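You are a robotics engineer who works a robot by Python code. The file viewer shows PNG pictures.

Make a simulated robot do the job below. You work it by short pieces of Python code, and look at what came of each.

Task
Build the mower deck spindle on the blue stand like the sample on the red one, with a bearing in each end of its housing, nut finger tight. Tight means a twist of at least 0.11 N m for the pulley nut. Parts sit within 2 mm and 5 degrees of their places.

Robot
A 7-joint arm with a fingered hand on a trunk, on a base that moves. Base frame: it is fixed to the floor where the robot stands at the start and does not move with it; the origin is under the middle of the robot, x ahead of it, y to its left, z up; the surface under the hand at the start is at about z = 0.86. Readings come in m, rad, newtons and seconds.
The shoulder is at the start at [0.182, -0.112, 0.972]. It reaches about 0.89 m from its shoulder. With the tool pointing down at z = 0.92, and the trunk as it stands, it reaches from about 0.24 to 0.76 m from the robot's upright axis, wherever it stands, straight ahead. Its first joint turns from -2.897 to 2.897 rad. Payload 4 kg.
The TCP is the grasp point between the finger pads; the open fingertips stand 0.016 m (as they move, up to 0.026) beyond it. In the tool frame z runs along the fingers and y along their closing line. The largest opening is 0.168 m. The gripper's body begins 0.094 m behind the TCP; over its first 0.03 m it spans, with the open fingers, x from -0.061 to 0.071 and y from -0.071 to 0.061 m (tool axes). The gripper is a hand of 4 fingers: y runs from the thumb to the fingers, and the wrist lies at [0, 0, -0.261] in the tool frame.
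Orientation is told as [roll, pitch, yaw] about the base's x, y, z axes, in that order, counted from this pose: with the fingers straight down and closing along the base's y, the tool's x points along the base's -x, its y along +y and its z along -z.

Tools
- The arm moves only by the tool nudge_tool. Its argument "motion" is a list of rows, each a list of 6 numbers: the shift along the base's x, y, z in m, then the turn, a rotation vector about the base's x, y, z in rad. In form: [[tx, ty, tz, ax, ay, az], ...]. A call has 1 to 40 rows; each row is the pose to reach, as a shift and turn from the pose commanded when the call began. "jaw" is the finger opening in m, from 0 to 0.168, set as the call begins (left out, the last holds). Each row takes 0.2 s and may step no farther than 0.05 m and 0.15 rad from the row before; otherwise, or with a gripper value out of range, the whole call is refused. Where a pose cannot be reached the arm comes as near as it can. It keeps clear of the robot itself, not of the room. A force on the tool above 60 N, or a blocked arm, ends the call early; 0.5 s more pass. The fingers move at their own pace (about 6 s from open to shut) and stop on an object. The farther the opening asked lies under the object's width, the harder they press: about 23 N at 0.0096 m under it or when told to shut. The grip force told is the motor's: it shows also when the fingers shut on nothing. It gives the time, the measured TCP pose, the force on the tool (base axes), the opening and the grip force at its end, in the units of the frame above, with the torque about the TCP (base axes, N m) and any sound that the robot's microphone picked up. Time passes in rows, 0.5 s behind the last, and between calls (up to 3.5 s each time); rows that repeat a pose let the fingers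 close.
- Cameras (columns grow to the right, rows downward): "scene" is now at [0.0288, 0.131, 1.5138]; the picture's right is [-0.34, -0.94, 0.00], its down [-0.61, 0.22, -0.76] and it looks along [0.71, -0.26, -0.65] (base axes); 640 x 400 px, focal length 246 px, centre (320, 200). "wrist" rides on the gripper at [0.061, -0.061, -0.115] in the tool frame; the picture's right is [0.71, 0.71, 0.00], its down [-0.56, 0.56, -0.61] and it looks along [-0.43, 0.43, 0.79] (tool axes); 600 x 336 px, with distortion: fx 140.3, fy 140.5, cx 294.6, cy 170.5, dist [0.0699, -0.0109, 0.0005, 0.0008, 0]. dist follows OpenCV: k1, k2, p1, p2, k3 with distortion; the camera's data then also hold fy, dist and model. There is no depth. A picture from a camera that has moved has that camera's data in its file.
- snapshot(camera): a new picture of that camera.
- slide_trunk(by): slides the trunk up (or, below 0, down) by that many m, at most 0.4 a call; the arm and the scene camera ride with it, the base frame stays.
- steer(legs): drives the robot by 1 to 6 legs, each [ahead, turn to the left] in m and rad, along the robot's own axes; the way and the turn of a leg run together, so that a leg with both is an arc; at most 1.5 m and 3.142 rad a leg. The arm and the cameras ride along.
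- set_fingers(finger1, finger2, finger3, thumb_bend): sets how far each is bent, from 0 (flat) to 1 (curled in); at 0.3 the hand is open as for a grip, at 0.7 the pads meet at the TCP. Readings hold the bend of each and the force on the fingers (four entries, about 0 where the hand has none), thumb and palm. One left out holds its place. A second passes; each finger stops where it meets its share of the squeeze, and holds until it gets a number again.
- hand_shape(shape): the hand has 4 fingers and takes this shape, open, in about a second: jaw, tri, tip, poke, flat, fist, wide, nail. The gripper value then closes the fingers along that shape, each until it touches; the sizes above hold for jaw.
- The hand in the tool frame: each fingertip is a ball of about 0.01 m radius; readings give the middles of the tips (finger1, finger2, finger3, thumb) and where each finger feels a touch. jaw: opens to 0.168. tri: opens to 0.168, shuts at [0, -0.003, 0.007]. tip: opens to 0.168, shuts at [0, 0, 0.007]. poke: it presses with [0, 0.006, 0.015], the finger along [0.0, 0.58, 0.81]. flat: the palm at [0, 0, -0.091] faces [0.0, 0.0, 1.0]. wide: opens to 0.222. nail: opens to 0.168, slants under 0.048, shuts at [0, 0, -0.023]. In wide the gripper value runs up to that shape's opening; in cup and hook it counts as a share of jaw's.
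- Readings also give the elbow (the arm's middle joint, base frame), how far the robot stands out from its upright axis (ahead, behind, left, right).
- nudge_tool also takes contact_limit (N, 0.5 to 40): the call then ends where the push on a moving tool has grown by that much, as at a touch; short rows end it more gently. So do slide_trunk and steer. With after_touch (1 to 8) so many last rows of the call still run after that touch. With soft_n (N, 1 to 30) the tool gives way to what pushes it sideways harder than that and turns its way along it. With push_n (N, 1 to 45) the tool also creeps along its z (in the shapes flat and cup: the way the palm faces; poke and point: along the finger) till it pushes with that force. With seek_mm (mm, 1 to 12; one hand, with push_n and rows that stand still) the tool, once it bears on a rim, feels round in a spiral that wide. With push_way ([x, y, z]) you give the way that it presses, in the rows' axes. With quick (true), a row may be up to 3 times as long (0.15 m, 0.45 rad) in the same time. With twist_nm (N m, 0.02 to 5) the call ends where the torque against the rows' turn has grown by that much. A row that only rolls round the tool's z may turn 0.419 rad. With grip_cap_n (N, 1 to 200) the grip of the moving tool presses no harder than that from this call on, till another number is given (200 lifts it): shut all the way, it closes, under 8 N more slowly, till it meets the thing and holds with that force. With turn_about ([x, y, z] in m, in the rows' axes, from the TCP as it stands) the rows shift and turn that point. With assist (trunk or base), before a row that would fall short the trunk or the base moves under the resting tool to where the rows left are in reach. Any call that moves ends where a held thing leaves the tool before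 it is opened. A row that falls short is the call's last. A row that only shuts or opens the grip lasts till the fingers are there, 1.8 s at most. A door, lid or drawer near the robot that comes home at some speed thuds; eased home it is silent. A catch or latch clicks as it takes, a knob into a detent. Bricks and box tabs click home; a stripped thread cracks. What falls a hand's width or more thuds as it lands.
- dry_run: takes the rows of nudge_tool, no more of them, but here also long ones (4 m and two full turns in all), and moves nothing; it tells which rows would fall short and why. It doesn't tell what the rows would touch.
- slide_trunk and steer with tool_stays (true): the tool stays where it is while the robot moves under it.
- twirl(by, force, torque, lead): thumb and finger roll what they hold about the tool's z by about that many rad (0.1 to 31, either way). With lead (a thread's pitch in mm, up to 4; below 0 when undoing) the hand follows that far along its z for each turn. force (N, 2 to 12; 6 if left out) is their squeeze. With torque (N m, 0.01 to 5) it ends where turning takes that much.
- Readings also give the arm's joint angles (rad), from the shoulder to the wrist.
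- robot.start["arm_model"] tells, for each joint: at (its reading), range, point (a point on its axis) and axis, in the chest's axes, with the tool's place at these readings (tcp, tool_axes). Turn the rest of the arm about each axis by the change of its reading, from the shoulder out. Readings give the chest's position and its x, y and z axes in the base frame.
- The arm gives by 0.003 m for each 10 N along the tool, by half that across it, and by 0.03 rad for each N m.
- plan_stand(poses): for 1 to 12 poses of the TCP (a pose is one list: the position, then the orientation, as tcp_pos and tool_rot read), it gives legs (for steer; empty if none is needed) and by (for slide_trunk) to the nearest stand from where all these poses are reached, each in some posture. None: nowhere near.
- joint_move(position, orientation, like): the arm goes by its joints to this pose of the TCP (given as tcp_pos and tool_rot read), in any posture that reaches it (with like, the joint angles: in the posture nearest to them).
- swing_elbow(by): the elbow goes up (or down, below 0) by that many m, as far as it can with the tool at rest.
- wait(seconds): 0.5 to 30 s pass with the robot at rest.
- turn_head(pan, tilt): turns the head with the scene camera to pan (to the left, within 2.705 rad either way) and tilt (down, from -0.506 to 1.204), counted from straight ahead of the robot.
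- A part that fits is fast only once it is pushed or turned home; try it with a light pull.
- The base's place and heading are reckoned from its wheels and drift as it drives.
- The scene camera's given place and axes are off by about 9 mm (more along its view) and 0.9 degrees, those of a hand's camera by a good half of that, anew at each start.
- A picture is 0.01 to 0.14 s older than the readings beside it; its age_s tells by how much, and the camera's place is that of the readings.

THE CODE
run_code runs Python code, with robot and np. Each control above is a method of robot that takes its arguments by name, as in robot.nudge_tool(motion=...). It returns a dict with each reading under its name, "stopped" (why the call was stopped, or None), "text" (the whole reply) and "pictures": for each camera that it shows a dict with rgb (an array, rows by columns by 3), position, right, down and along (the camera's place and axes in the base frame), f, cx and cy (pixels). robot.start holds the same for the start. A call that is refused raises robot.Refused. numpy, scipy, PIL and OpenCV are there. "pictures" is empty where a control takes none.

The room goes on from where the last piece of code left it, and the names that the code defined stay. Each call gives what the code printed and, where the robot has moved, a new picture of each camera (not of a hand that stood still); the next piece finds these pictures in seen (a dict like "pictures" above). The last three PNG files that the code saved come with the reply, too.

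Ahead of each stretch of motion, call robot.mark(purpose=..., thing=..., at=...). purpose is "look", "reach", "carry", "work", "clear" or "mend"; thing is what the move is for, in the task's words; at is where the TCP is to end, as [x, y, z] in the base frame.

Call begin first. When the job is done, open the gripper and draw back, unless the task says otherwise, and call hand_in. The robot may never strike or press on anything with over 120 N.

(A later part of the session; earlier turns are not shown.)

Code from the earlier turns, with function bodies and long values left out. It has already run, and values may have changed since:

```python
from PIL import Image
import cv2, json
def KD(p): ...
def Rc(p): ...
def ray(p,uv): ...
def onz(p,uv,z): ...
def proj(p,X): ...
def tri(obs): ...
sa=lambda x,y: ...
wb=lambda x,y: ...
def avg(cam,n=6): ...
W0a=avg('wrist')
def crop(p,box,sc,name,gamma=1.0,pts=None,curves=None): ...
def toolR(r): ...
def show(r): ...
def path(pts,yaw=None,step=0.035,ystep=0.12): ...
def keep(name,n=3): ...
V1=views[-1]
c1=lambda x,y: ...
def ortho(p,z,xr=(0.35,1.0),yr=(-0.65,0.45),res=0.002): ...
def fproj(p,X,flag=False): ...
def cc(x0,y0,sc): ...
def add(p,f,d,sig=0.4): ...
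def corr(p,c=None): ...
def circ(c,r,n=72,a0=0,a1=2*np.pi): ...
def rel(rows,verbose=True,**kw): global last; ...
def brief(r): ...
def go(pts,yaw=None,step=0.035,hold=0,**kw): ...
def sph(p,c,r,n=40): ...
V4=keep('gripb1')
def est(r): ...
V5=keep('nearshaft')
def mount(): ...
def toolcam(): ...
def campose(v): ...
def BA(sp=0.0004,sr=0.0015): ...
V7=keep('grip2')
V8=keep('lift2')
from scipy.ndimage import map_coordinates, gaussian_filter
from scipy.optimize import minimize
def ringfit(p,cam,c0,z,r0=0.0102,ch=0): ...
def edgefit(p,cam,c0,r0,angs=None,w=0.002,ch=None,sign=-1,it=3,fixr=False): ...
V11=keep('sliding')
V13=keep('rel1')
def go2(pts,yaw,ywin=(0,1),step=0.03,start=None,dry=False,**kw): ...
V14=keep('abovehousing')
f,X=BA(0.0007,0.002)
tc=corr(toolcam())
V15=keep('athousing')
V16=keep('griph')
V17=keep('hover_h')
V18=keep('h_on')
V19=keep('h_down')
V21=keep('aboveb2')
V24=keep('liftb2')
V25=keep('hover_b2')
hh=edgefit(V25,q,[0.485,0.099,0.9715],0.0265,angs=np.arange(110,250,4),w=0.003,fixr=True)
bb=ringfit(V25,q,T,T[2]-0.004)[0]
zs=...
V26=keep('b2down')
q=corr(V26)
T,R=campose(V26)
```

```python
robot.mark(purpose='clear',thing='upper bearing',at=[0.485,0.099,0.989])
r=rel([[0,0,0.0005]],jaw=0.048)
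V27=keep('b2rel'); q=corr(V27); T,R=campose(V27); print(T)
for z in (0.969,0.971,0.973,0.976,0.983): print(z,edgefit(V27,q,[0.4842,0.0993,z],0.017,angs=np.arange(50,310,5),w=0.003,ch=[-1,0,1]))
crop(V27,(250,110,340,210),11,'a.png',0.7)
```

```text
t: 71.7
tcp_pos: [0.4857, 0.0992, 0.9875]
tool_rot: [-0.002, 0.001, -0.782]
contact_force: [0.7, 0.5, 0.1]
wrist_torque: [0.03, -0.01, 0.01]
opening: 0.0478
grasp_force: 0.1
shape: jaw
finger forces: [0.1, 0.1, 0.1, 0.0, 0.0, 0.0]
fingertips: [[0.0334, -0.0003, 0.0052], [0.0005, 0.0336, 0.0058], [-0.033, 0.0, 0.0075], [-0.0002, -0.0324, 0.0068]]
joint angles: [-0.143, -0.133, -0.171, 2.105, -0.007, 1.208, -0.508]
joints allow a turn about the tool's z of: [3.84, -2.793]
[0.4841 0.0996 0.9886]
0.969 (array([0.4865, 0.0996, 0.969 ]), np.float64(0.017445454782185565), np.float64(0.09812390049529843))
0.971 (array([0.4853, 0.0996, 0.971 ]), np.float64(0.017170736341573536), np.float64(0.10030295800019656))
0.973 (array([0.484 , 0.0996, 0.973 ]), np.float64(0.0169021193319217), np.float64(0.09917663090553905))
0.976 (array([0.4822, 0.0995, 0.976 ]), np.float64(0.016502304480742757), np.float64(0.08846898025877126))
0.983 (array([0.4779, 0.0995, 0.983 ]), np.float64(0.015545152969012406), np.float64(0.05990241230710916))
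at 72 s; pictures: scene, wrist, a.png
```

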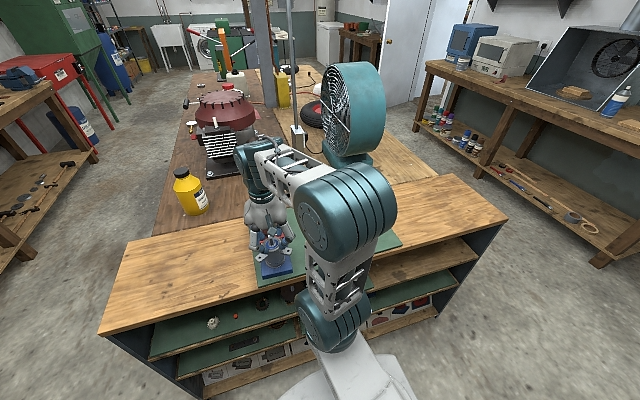

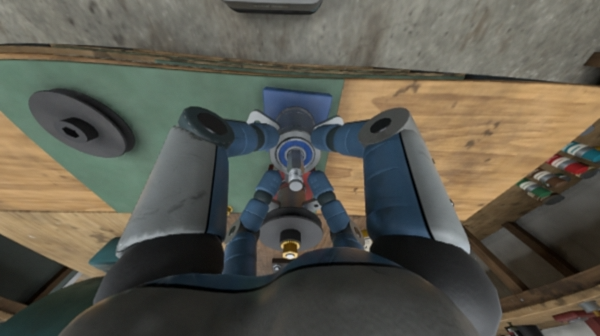

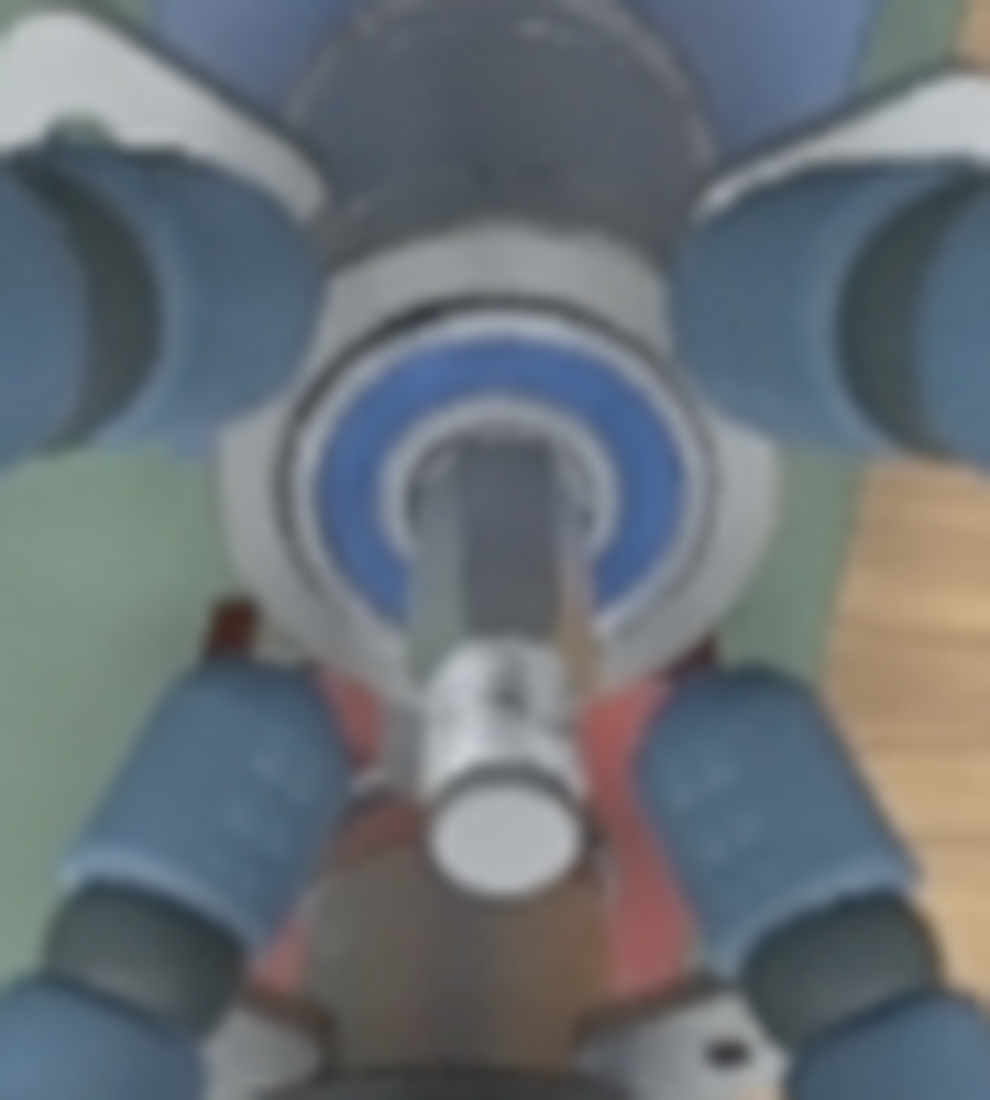

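```python
print('rim',edgefit(V27,q,[0.4842,0.0993,0.9715],0.0264,angs=np.r_[50:110:4,160:204:4,250:310:4],w=0.002))
for v,z0 in ((V14,0.9426),(V15,0.9426),(V16,0.9426)):
    qq=corr(v); c=edgefit(v,qq,X['ht'],0.0265,angs=np.arange(60,345,5),w=0.003)[0]
    print([(dz,(edgefit(v,qq,c-[0,0,dz],0.0115,w=0.002,sign=1)[0]-c)[:2].round(4)) for dz in (0.010,0.011,0.012)])
# pulley
vs=[W0a,V17,V18,V19,V25,V27]
for z in (0.885,0.887,0.889,0.891):
    print(z,[np.r_[o[0][:2],o[1]].round(4).tolist() for o in [edgefit(v,corr(v),[0.498,-0.203,z],0.047,w=0.005,ch=[1,-1.2,0.3],angs=np.arange(-150,20,5)) for v in vs[1:]]])
ims=[ortho(corr(v),0.903,(0.475,0.52),(-0.225,-0.18),0.00012)[0] for v in (V1,V17,V18,V19,V25,V27)]
Image.fromarray((255*(np.vstack([np.hstack(ims[:3]),np.hstack(ims[3:])])/255.)**.6).astype(np.uint8)).save('b.png')
crop(V11,(10,90,190,230),7,'a.png',0.55)
```

```text
rim (array([0.4849, 0.0993, 0.9715]), np.float64(0.026481326425143465), np.float64(0.19640854513734707))
[(0.01, array([-0.0009, -0.0005])), (0.011, array([-0.0005, -0.0003])), (0.012, array([-0., -0.]))]
[(0.01, array([-0.0011, -0.0008])), (0.011, array([-0.0005, -0.0005])), (0.012, array([ 0.    , -0.0002]))]
[(0.01, array([-0.0013, -0.0009])), (0.011, array([-0.0007, -0.0006])), (0.012, array([-0.0001, -0.0003]))]
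0.885 [[0.4976, -0.2066, 0.0468], [0.4986, -0.2107, 0.0484], [0.4988, -0.2108, 0.0477], [0.4982, -0.2077, 0.0479], [0.4995, -0.2116, 0.0482]]
0.887 [[0.4971, -0.2048, 0.0465], [0.4979, -0.2083, 0.0481], [0.4975, -0.2074, 0.0472], [0.4978, -0.2058, 0.0475], [0.4987, -0.2093, 0.0475]]
0.889 [[0.4965, -0.2029, 0.0462], [0.4971, -0.2056, 0.0475], [0.4966, -0.205, 0.0463], [0.4972, -0.2038, 0.0471], [0.4979, -0.2066, 0.0469]]
0.891 [[0.496, -0.201, 0.0459], [0.4963, -0.203, 0.0471], [0.4956, -0.2008, 0.0465], [0.4962, -0.2007, 0.0471], [0.4969, -0.2032, 0.0466]]
at 72 s; pictures: b.png, a.png
```

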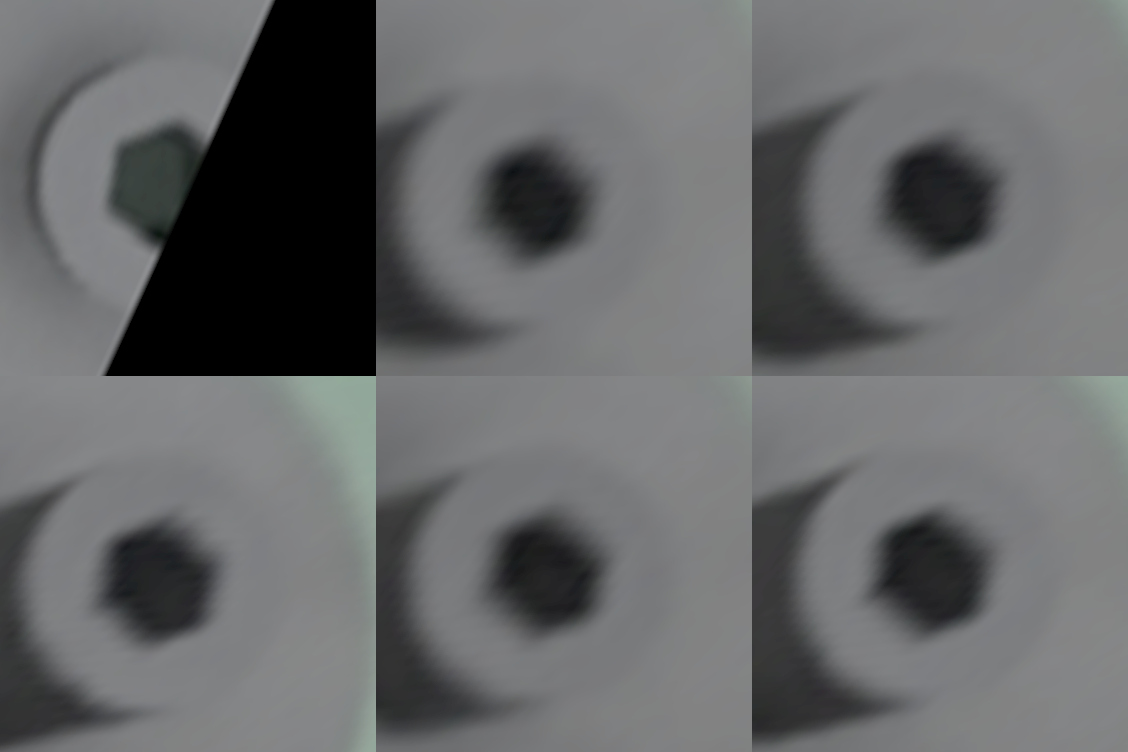

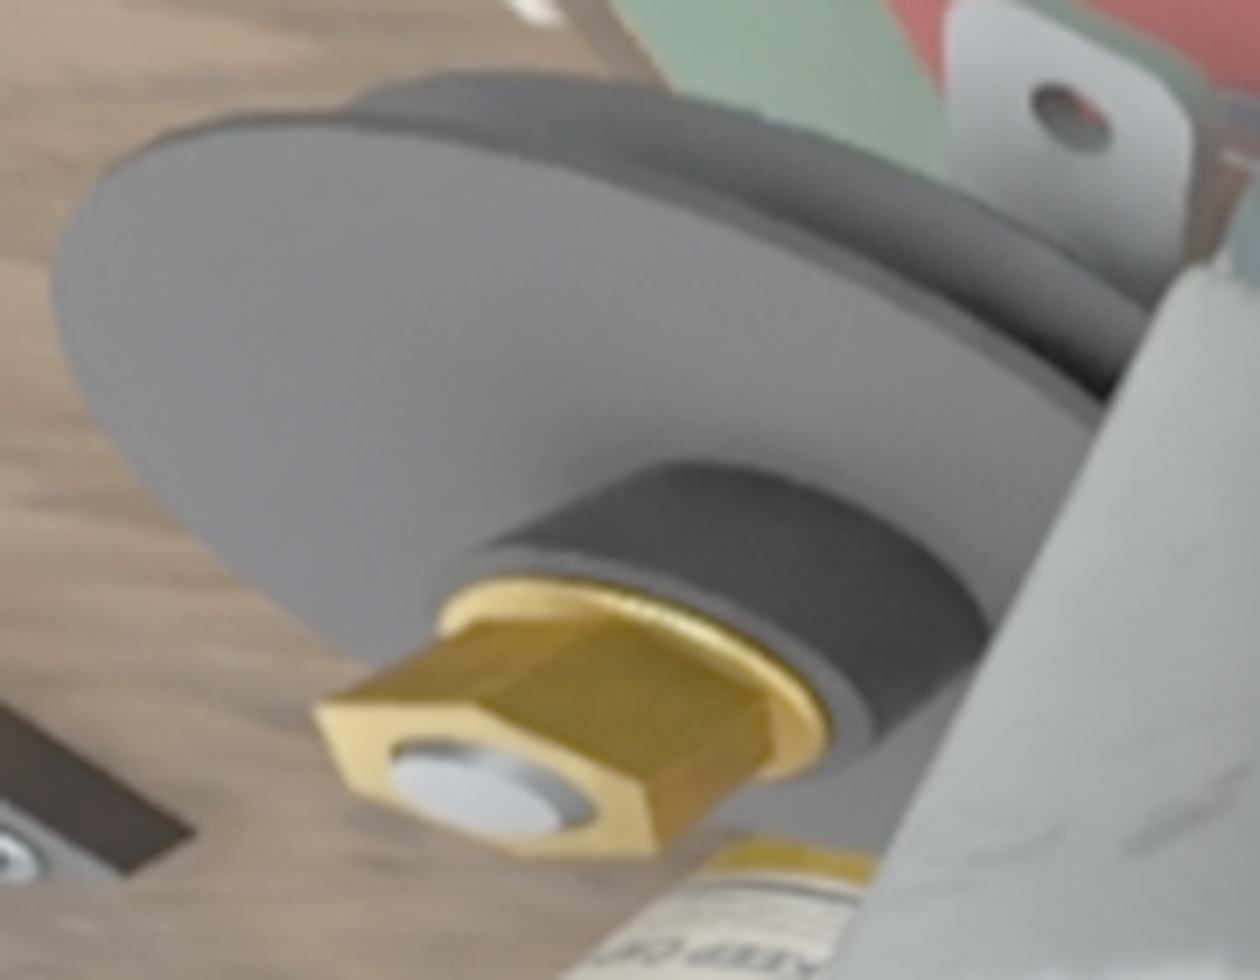

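```python
pc=np.array([0.4965,-0.202,0.903])
robot.mark(purpose='reach',thing='pulley',at=[pc[0],pc[1],0.889])
r=go2([[0.485,0.099,1.02],[0.485,0.092,1.045],[0.49,-0.03,1.04],[0.496,-0.18,0.965],[pc[0],pc[1],0.918]],np.radians(-20.5),ywin=(0.3,0.95),step=0.034,start=(campose(V27)[0]+V27['tcp'])/2,jaw=0.112)
V28=keep('abovepulley'); q=corr(V28); T,R=campose(V28); print(T)
def hexpts(c,af,th,n=12,lo=0.15):
    Rr=af/np.sqrt(3); V=np.array([[c[0]+Rr*np.cos(th+k*np.pi/3),c[1]+Rr*np.sin(th+k*np.pi/3),c[2]] for k in range(7)])
    t=np.linspace(lo,1-lo,n)[:,None]; return np.vstack([V[k]*(1-t)+V[k+1]*t for k in range(6)])
def hexfit(p,cam,c,af,th,sign=1,ch=(1/3,1/3,1/3),dd=0.001):
    im=p['f32']@np.array(ch,np.float32)
    def cost(x):
        cc_=[x[0]/1e3,x[1]/1e3,c[2]]; g=lambda a:map_coordinates(im,fproj(cam,hexpts(cc_,a,np.radians(x[3]*5),lo=0.04))[:,::-1].T,order=3).mean()
        return -sign*(g(x[2]/1e3+dd)-g(x[2]/1e3-dd))
    x0=np.array([c[0]*1e3,c[1]*1e3,af*1e3,th/5])
    o=minimize(cost,x0,method='Nelder-Mead',options=dict(xatol=1e-3,fatol=1e-4,initial_simplex=x0+np.r_[[[0]*4],np.eye(4)*.8])); return o.x*[1,1,1,5],o.fun
print(hexfit(V28,q,pc,0.014,-9),[hexfit(v,corr(v),pc,0.014,-9)[0] for v in (V18,V19,V27)])
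crop(V28,(210,80,390,220),7,'a.png',0.7,curves=[fproj(q,circ([pc[0],pc[1],0.890],0.047))])
```

```text
t: 75.6
tcp_pos: [0.4975, -0.2017, 0.919]
tool_rot: [-0.001, 0.006, -0.359]
contact_force: [1.1, -1.4, 0.3]
wrist_torque: [0.0, 0.01, 0.01]
opening: 0.1111
grasp_force: 0.1
shape: jaw
finger forces: [0.1, 0.1, 0.1, 0.0, 0.1, 0.0]
fingertips: [[0.0651, -0.0006, 0.0069], [-0.0003, 0.0651, 0.0071], [-0.0643, 0.0, 0.0067], [-0.0001, -0.0645, 0.0065]]
joint angles: [0.52, -0.133, 0.096, 2.072, 0.003, 0.977, -1.602]
joints allow a turn about the tool's z of: [4.887, -1.571]
[ 0.4963 -0.2027  0.9185]
(array([ 496.5899, -201.0782,   13.7912,  -10.09  ]), np.float64(-22.513866424560547)) [array([ 496.1323, -202.4657,   13.5818,   -8.3568]), array([ 495.2328, -198.856 ,   13.6872,   -9.2387]), array([ 496.3564, -201.4524,   13.746 ,   -7.9486])]
at 76 s; pictures: scene, wrist, a.png
```

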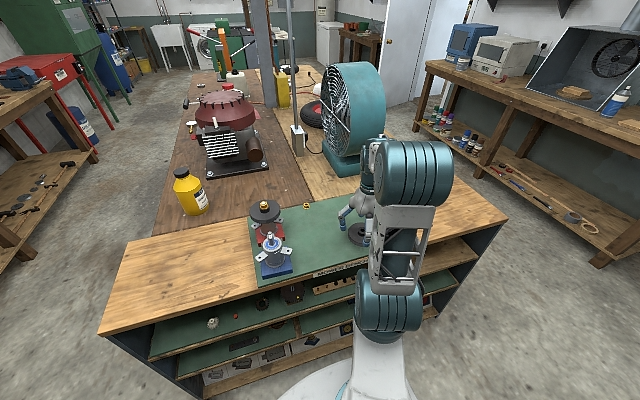

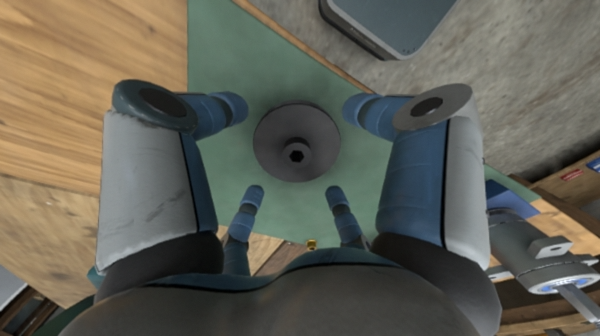

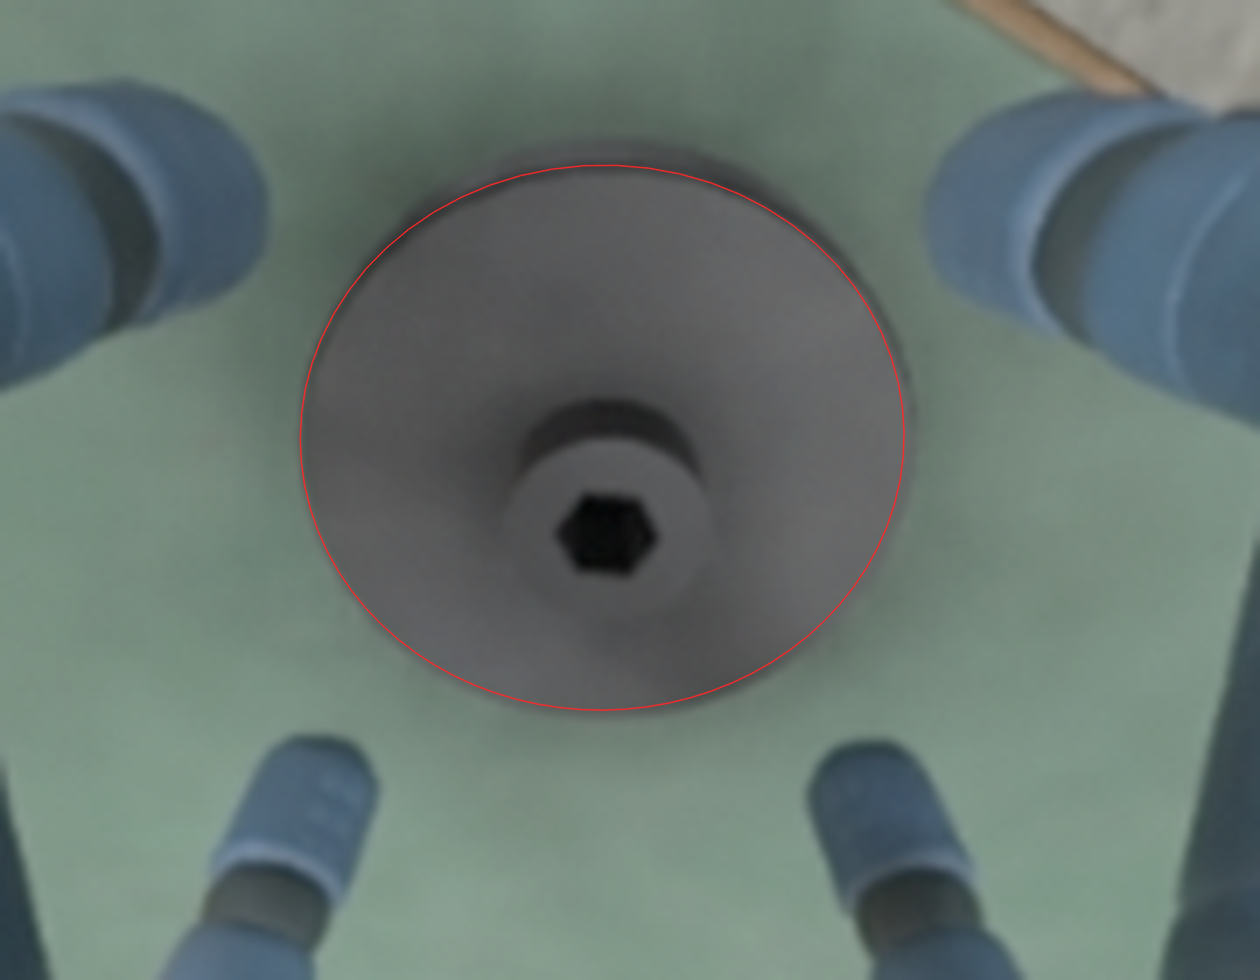

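```python
d=np.array([0.4966,-0.2011,0.8895])-T
r=rel([[d[0],d[1],d[2]*k] for k in (0.2,0.5,0.78,0.95)]+[[d[0],d[1],d[2]-0.001]])
print(r['contact_force'])
V29=keep('atpulley'); q=corr(V29); T,R=campose(V29); h=hexfit(V29,q,pc,0.014,-9)[0]; print(T,h)
e=h[:2]/1e3-T[:2]
if np.abs(e).max()<0.004 and r['contact_force'][2]<8:
    r=rel([[e[0],e[1],-0.0005]]+[[e[0],e[1],-0.001]]*4,jaw=0.082)
    V30=keep('grippulley'); q=corr(V30); T,R=campose(V30); print(T,hexfit(V30,q,pc,0.014,-9))
    crop(V30,(210,80,390,220),7,'a.png',0.7)
crop(V28,(480,175,600,336),6,'b.png',0.7)
```

```text
t: 77.0
tcp_pos: [0.498, -0.1994, 0.8888]
tool_rot: [-0.002, 0.001, -0.359]
contact_force: [-1.0, -0.4, 3.1]
wrist_torque: [0.0, -0.06, -0.01]
opening: 0.111
grasp_force: 0.0
shape: jaw
finger forces: [1.1, 0.1, 1.9, 0.0, 0.0, 0.0]
fingertips: [[0.0651, -0.0006, 0.0069], [-0.0003, 0.0651, 0.0071], [-0.0643, 0.0, 0.0067], [-0.0001, -0.0645, 0.0065]]
touch: [[0.0697, 0.0013, 0.0169], -, [-0.0704, 0.0017, 0.0173], -]
joint angles: [0.517, -0.136, 0.15, 2.121, 0.003, 0.873, -1.595]
joints allow a turn about the tool's z of: [4.887, -1.571]
[-1.0, -0.4, 3.1]
[ 0.4972 -0.1994  0.8885] [ 496.1092 -199.9847   13.7999  -10.0097]
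t: 78.6
tcp_pos: [0.4968, -0.2018, 0.8887]
tool_rot: [0.0, 0.0, -0.359]
contact_force: [0.0, 0.2, 4.9]
mean force: [0.53, 0.23, 6.0]
wrist_torque: [0.02, 0.07, -0.04]
opening: 0.0838
grasp_force: 6.3
shape: jaw
finger forces: [11.9, 13.0, 10.1, 0.0, 13.0, 0.0]
fingertips: [[0.0521, -0.0001, 0.0062], [-0.0004, 0.0523, 0.0066], [-0.0517, -0.0003, 0.0057], [-0.0002, -0.0501, 0.0065]]
touch: [[0.0489, 0.0002, 0.0048], [-0.0007, 0.0492, 0.0044], [-0.0474, -0.0009, 0.004], [-0.0001, -0.0474, 0.0047]]
joint angles: [0.52, -0.134, 0.148, 2.121, -0.002, 0.873, -1.597]
joints allow a turn about the tool's z of: [4.887, -1.571]
[ 0.4964 -0.1996  0.8892] (array([ 496.2451, -199.1403,   13.8679,   -8.3394]), np.float64(-21.687164306640625))
at 79 s; pictures: scene, wrist, a.png, b.png
```

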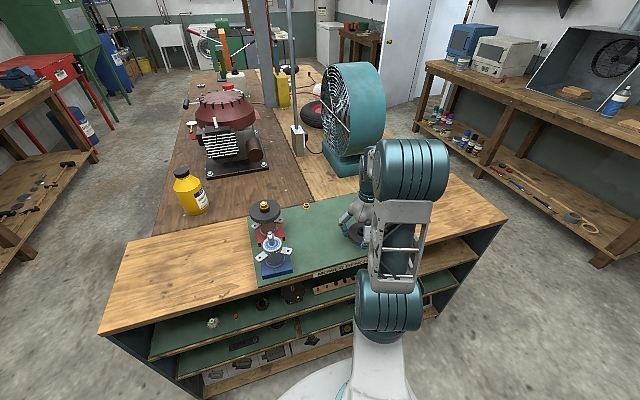

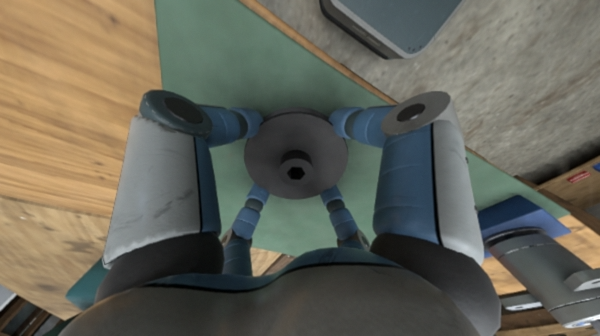

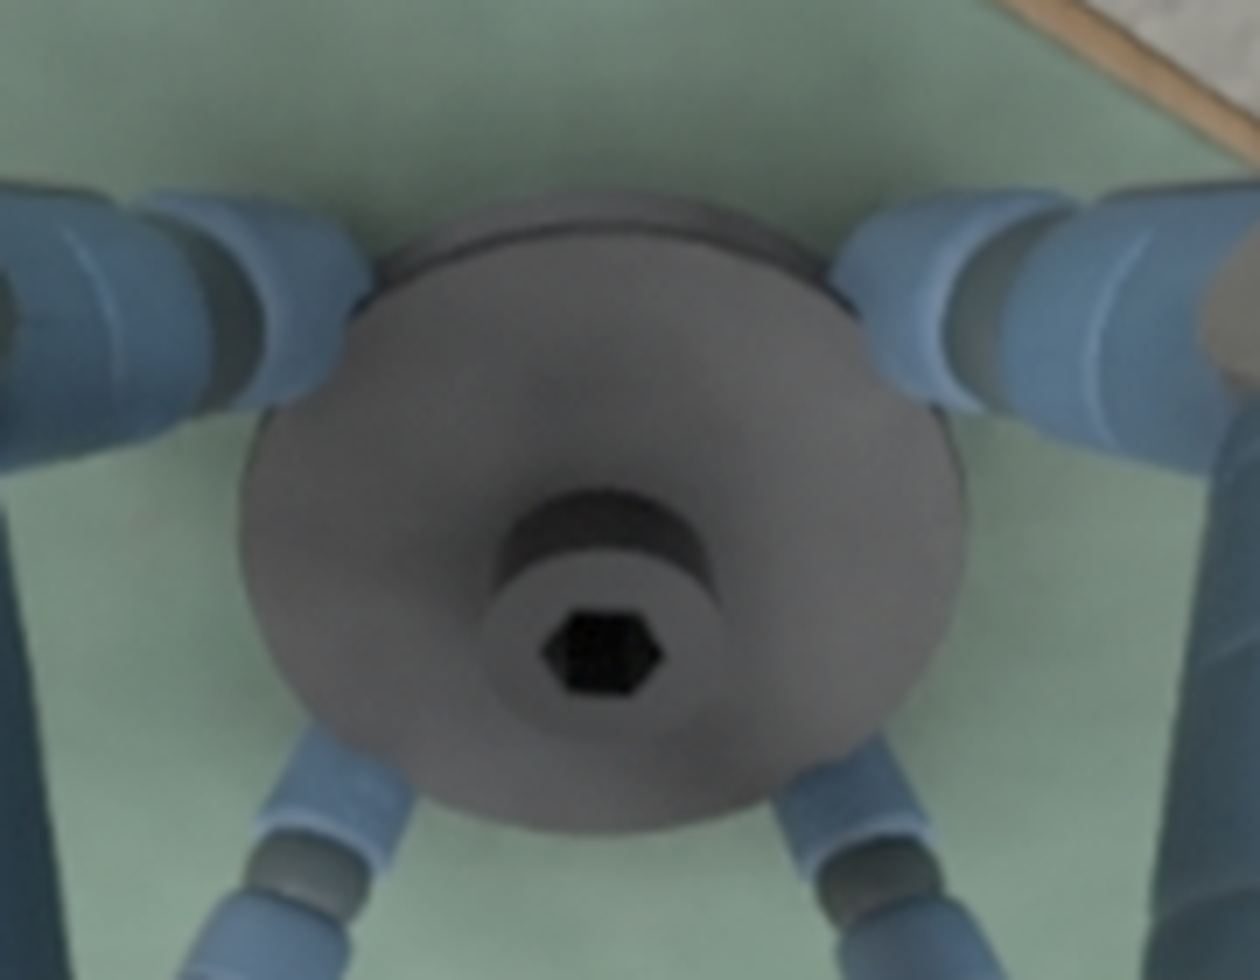

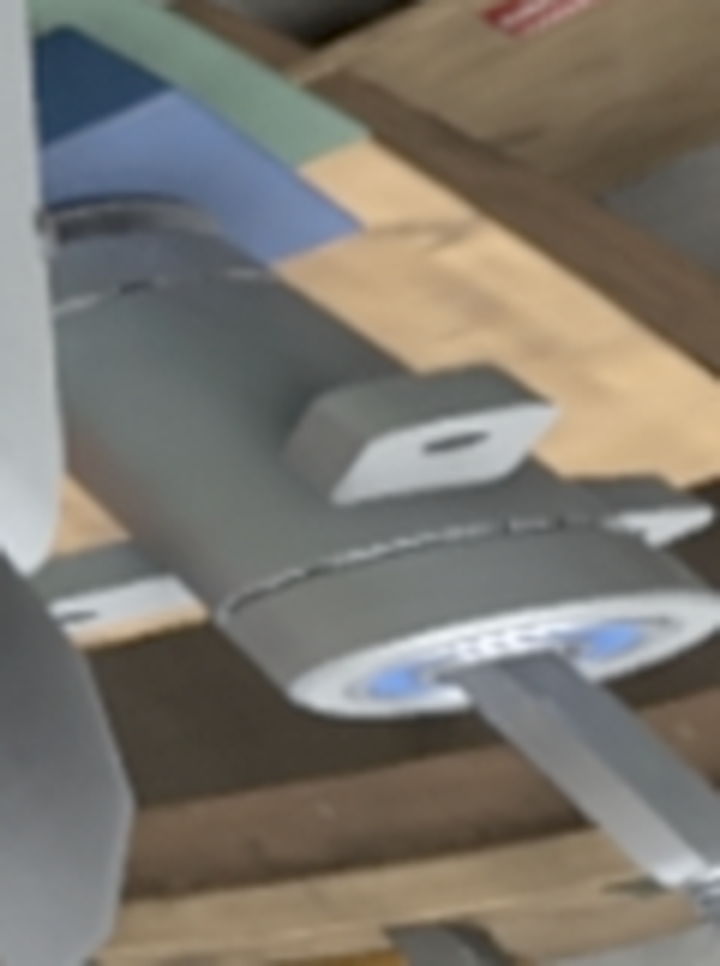

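```python
robot.mark(purpose='carry',thing='pulley',at=[0.485,0.099,0.988])
r=go2([[0.4965,-0.2,0.91],[0.495,-0.16,0.97],[0.489,-0.04,1.045],[0.4855,0.07,1.056],[0.485,0.099,1.044]],np.radians(-45.5),ywin=(0.25,0.95),step=0.024,start=(campose(V30)[0]+V30['tcp'])/2-[0,0,0.0018],jaw=0.077)
V31=keep('hover_p'); q=corr(V31); T,R=campose(V31); print(T,hexfit(V31,q,T+[0,0,0.014],0.014,26),hexfit(V31,tc,[0,0,-0.014],0.014,48),hexfit(V30,tc,[0,0,-0.014],0.014,48))
crop(V31,(210,60,390,220),7,'a.png',0.7)
```

```text
t: 83.5
tcp_pos: [0.4851, 0.0967, 1.0431]
tool_rot: [0.001, 0.0, -0.788]
contact_force: [-0.2, -0.1, -2.7]
wrist_torque: [-0.01, -0.01, 0.02]
opening: 0.0833
grasp_force: 15.4
shape: jaw
finger forces: [14.4, 14.9, 13.6, 0.0, 16.2, 0.0]
fingertips: [[0.0509, 0.0, 0.0061], [0.0007, 0.0524, 0.006], [-0.0498, 0.0003, 0.0061], [-0.0002, -0.0501, 0.0065]]
touch: [[0.0474, -0.0001, 0.0018], [-0.0004, 0.0469, 0.0016], [-0.0457, 0.0005, 0.0023], [0.0001, -0.0456, 0.0016]]
joint angles: [-0.129, -0.15, -0.204, 1.943, -0.005, 1.403, -0.496]
joints allow a turn about the tool's z of: [3.84, -2.793]
[0.483  0.0983 1.0431] (array([483.2267,  98.7894,  13.9173,  26.5222]), np.float64(-24.98766326904297)) (array([ 0.1992,  0.5521, 13.9172, 48.1599]), np.float64(-24.982763290405273)) (array([ 0.378 ,  0.2941, 13.8415, 47.7613]), np.float64(-21.720638275146484))
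at 84 s; pictures: scene, wrist, a.png
```

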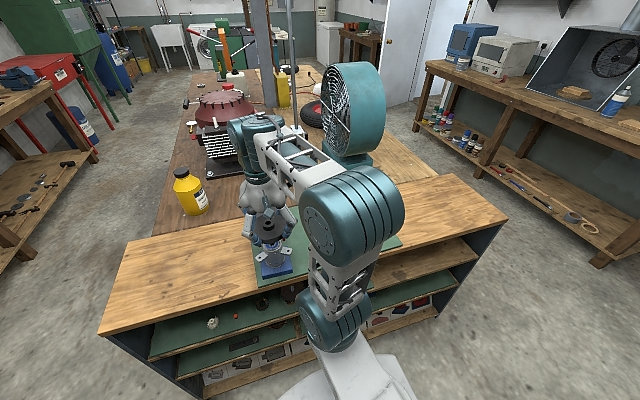

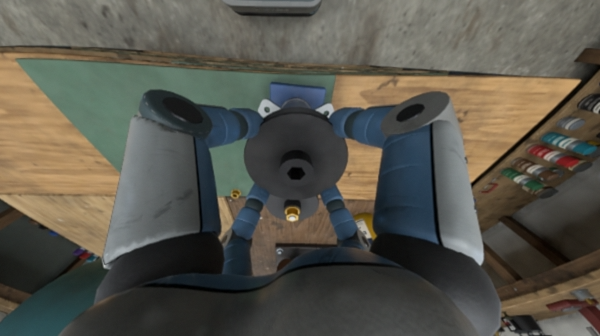

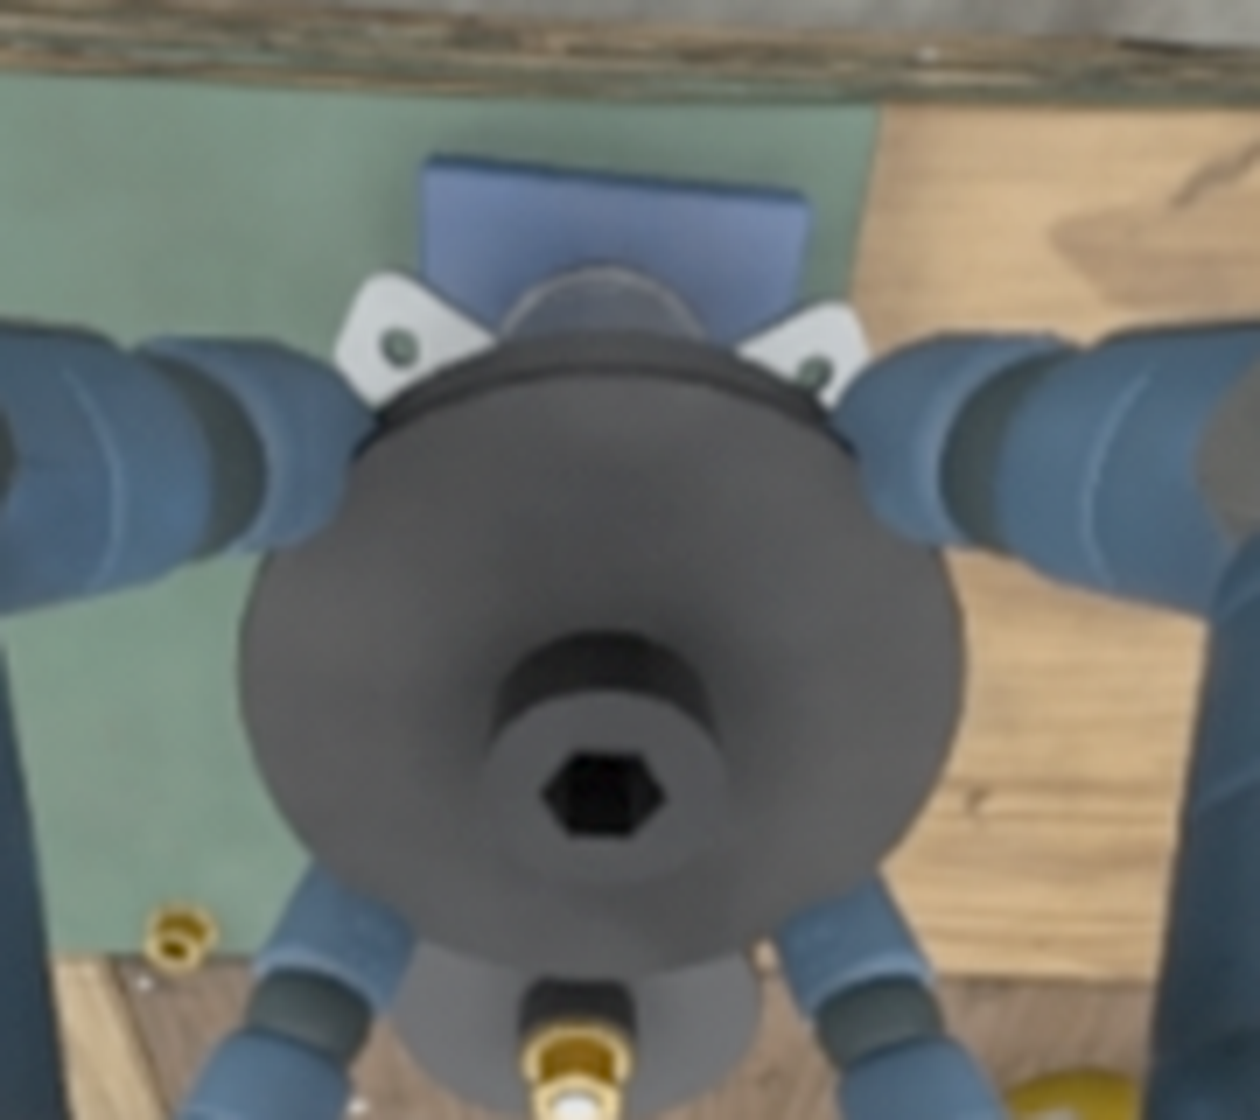

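```python
def hole(v,uv,z=0.9547,angs=None): return edgefit(v,corr(v),onz(corr(v),uv,z),0.0038,w=0.0015,sign=1,angs=angs)[0]
eL={'25':hole(V25,cc(240,85,10)(263,218)),'26':hole(V26,cc(250,110,11)(85,156)),'31':hole(V31,cc(210,60,7)(400,348))}
eR={'25':hole(V25,cc(240,85,10)(849,270)),'31':hole(V31,cc(210,60,7)(815,375),angs=np.arange(60,260,6))}
print(eL,eR)
sh26=edgefit(V26,corr(V26),onz(corr(V26),cc(250,110,11)(506,846),1.0177),0.0053,w=0.0012); print(sh26)
for v,uv in ((V19,cc(250,100,10)(466,1055)),(V27,cc(250,110,11)(505,838))): print(edgefit(v,corr(v),onz(corr(v),uv,1.0177),0.0053,w=0.0012))
def cen(a,b):
    m=(a+b)/2; d=b-a; return m+np.array([d[1],-d[0],0])/(2*np.sqrt(3))
print(cen(eL['25'],eR['25']),cen(eL['31'],eR['31']),np.linalg.norm(eL['25']-eR['25']),np.linalg.norm(eL['31']-eR['31']))
print('via 26',np.array([0.4845,0.0993,0])-eL['26']+eL['31'])
print('disc',edgefit(V31,q,T+[0,0,0.001],0.047,w=0.003,ch=[1,-1.2,0.3],angs=np.arange(-125,-55,3),fixr=True),edgefit(V31,q,T+[0,0,0.001],0.047,w=0.003,sign=1,angs=np.r_[-120:-58:3,58:120:3]))
```

```text
{'25': array([0.4571, 0.0614, 0.9547]), '26': array([0.4585, 0.0608, 0.9547]), '31': array([0.4576, 0.0609, 0.9547])} {'25': array([0.4626, 0.1405, 0.9547]), '31': array([0.4623, 0.1398, 0.9547])}
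(array([0.4852, 0.0998, 1.0177]), np.float64(0.005167246537758842), np.float64(0.07874415330226492))
(array([0.4834, 0.1002, 1.0177]), np.float64(0.005112417399900735), np.float64(0.04018051552318394))
(array([0.4851, 0.0997, 1.0177]), np.float64(0.005174142321227557), np.float64(0.041093959355617375))
[0.4827 0.0993 0.9547] [0.4828 0.099  0.9547] 0.07924113579649414 0.0790682771921307
via 26 [0.4836 0.0993 0.    ]
disc (array([0.4834, 0.0984, 1.0441]), np.float64(0.047), np.float64(0.11372067441665565)) (array([0.4836, 0.0986, 1.0441]), np.float64(0.048016241516317434), np.float64(0.09402293894311686))
at 84 s; pictures: none, as the robot has not moved
```

```python
zs=[1.040,1.037,1.035,1.0335,1.032,1.030,1.027,1.023,1.020,1.018,1.0165,1.015,1.0135,1.012,1.009,1.005,1.001,0.997,0.994,0.9915,0.990,0.9885,0.9875,0.9865,0.9855,0.9845,0.9835,0.9825]
r=rel([[0.0001,0.0009,z-T[2]] for z in zs],contact_limit=5)
V32=keep('p_down'); q=corr(V32); T,R=campose(V32); print(T,hexfit(V32,tc,[0,0,-0.014],0.014,48))
crop(V32,(210,70,390,220),7,'a.png',0.7)
```

```text
t: 89.4
tcp_pos: [0.486, 0.0986, 0.9882]
tool_rot: [0.002, 0.0, -0.798]
contact_force: [-0.1, 0.5, -2.1]
wrist_torque: [0.02, -0.04, 0.0]
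opening: 0.0833
grasp_force: 14.9
shape: jaw
finger forces: [15.0, 16.1, 14.1, 0.0, 15.6, 0.0]
fingertips: [[0.0509, 0.0, 0.0061], [0.0007, 0.0524, 0.006], [-0.0498, 0.0003, 0.0061], [-0.0002, -0.0501, 0.0065]]
touch: [[0.0468, -0.0003, 0.0028], [0.0, 0.0475, 0.002], [-0.0466, 0.0004, 0.0034], [0.0005, -0.046, 0.002]]
joint angles: [-0.131, -0.155, -0.171, 2.103, -0.003, 1.208, -0.483]
joints allow a turn about the tool's z of: [3.84, -2.793]
stopped in row 27: the force on the tool changed by as much as was asked; the commanded pose now lies on the row's line, as far along as the tool got
[0.4843 0.1    0.9892] (array([-0.824 , -0.9924, 18.078 , 49.5813]), np.float64(-4.377208709716797))
at 89 s; pictures: scene, wrist, a.png
```

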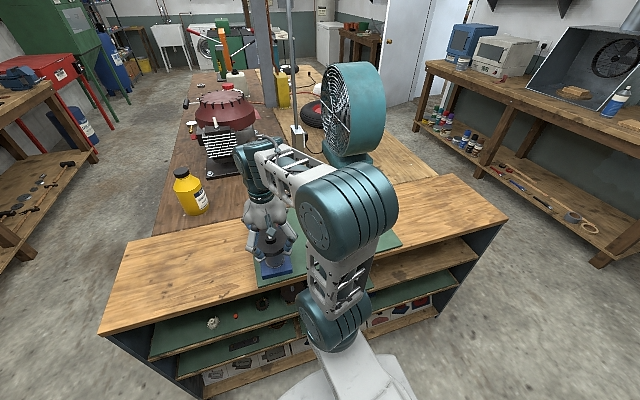

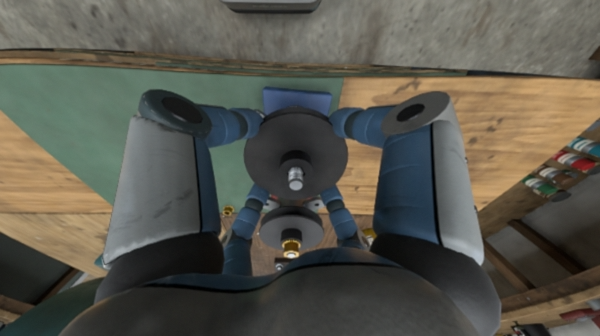

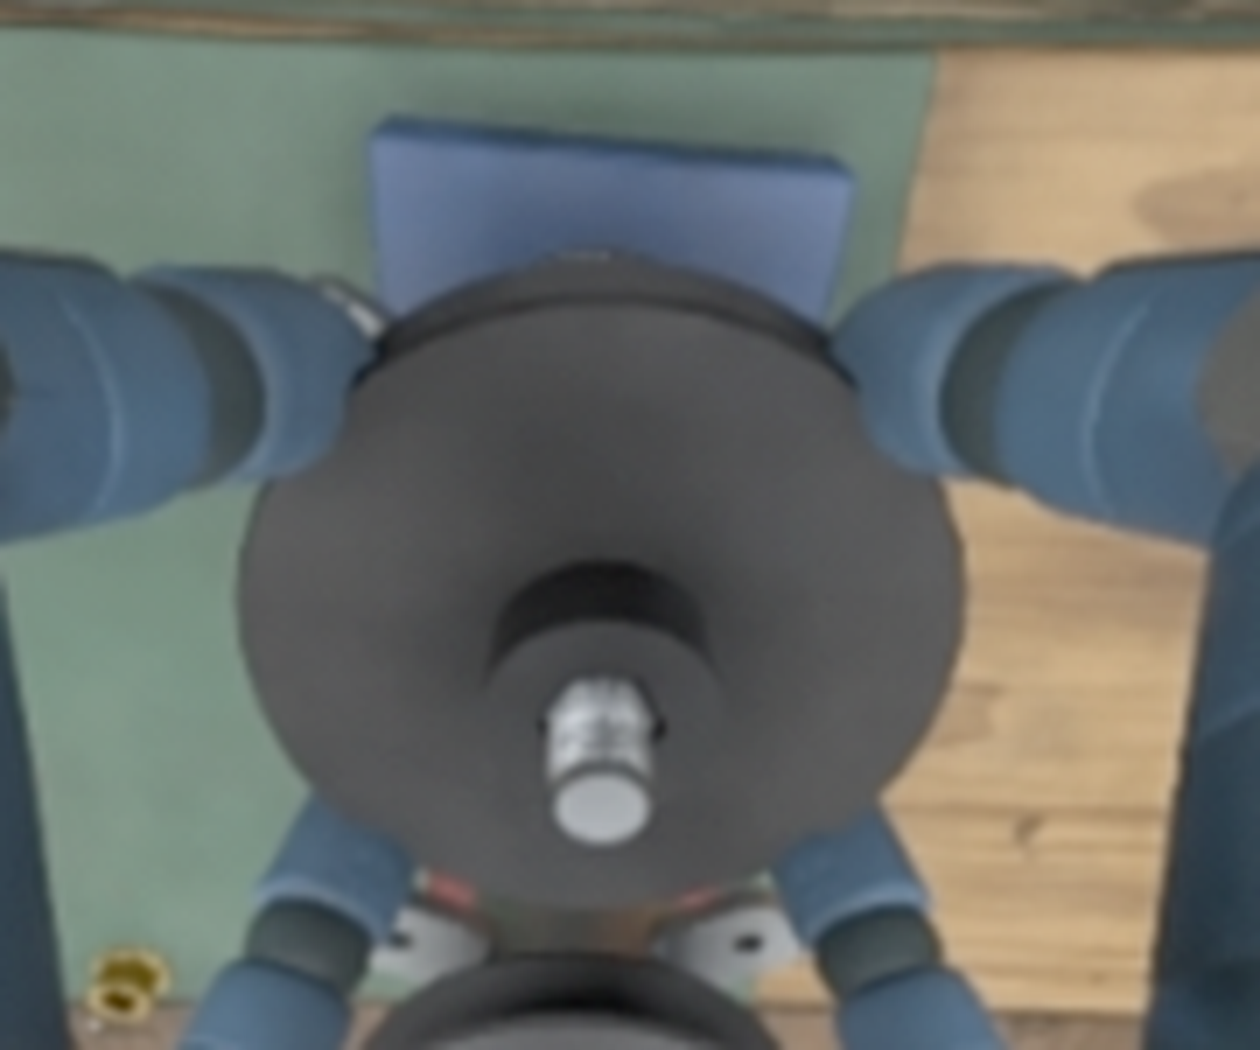

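```python
def side(v,c,zr,w=0.012,res=0.00005):
    q=corr(v); d=np.array(c)-q['position'][:2]; d/=np.linalg.norm(d); a=np.array([d[1],-d[0]])
    zs=np.arange(zr[1],zr[0],-res); us=np.arange(-w,w,res); Z,U=np.meshgrid(zs,us,indexing='ij')
    P=np.c_[c[0]+U.ravel()*a[0],c[1]+U.ravel()*a[1],Z.ravel()]; m=fproj(q,P).reshape(Z.shape+(2,)).astype(np.float32)
    return cv2.remap(v['rgb'],m[...,0],m[...,1],cv2.INTER_CUBIC)
im=np.hstack([side(v,c,(0.985,1.03)) for v,c in ((V13,[0.4874,0.1006]),(V11,[0.487,0.099]),(V19,[0.4835,0.1]))])
for k in range(0,900,100): im[k,::8]=[255,0,0]
Image.fromarray((255*(im/255.)**.7).astype(np.uint8)).save('a.png')
nt=tri([(corr(V5),cc(180,40,10)(195,241)),(corr(V32),cc(210,70,7)(118,1000)),(corr(V7),(163,114)),(corr(V24),(473,191))]); print(nt)
nc=nt[0]
ims=[ortho(corr(v),nc[2],(nc[0]-.022,nc[0]+.022),(nc[1]-.022,nc[1]+.022),0.00012)[0][:366,:366] for v in (V5,V7,V8,V21,V24,V32)]
Image.fromarray((255*(np.vstack([np.hstack(ims[:3]),np.hstack(ims[3:])])/255.)**.7).astype(np.uint8)).save('b.png')
im=np.hstack([side(v,c,(0.965,1.03),w=0.03,res=0.0001) for v,c in ((V11,[0.6165,0.096]),(V15,[0.615,0.097]))])
for k in range(0,650,50): im[k,::8]=[255,0,0]
Image.fromarray((255*(im/255.)**.6).astype(np.uint8)).save('c.png')
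```

```text
(array([ 0.7015, -0.0679,  0.8866]), [np.float64(0.0010429362186949924), np.float64(0.00040829582405245695), np.float64(0.001907249357248845), np.float64(0.002562591701798712)])
at 89 s; pictures: a.png, b.png, c.png
```

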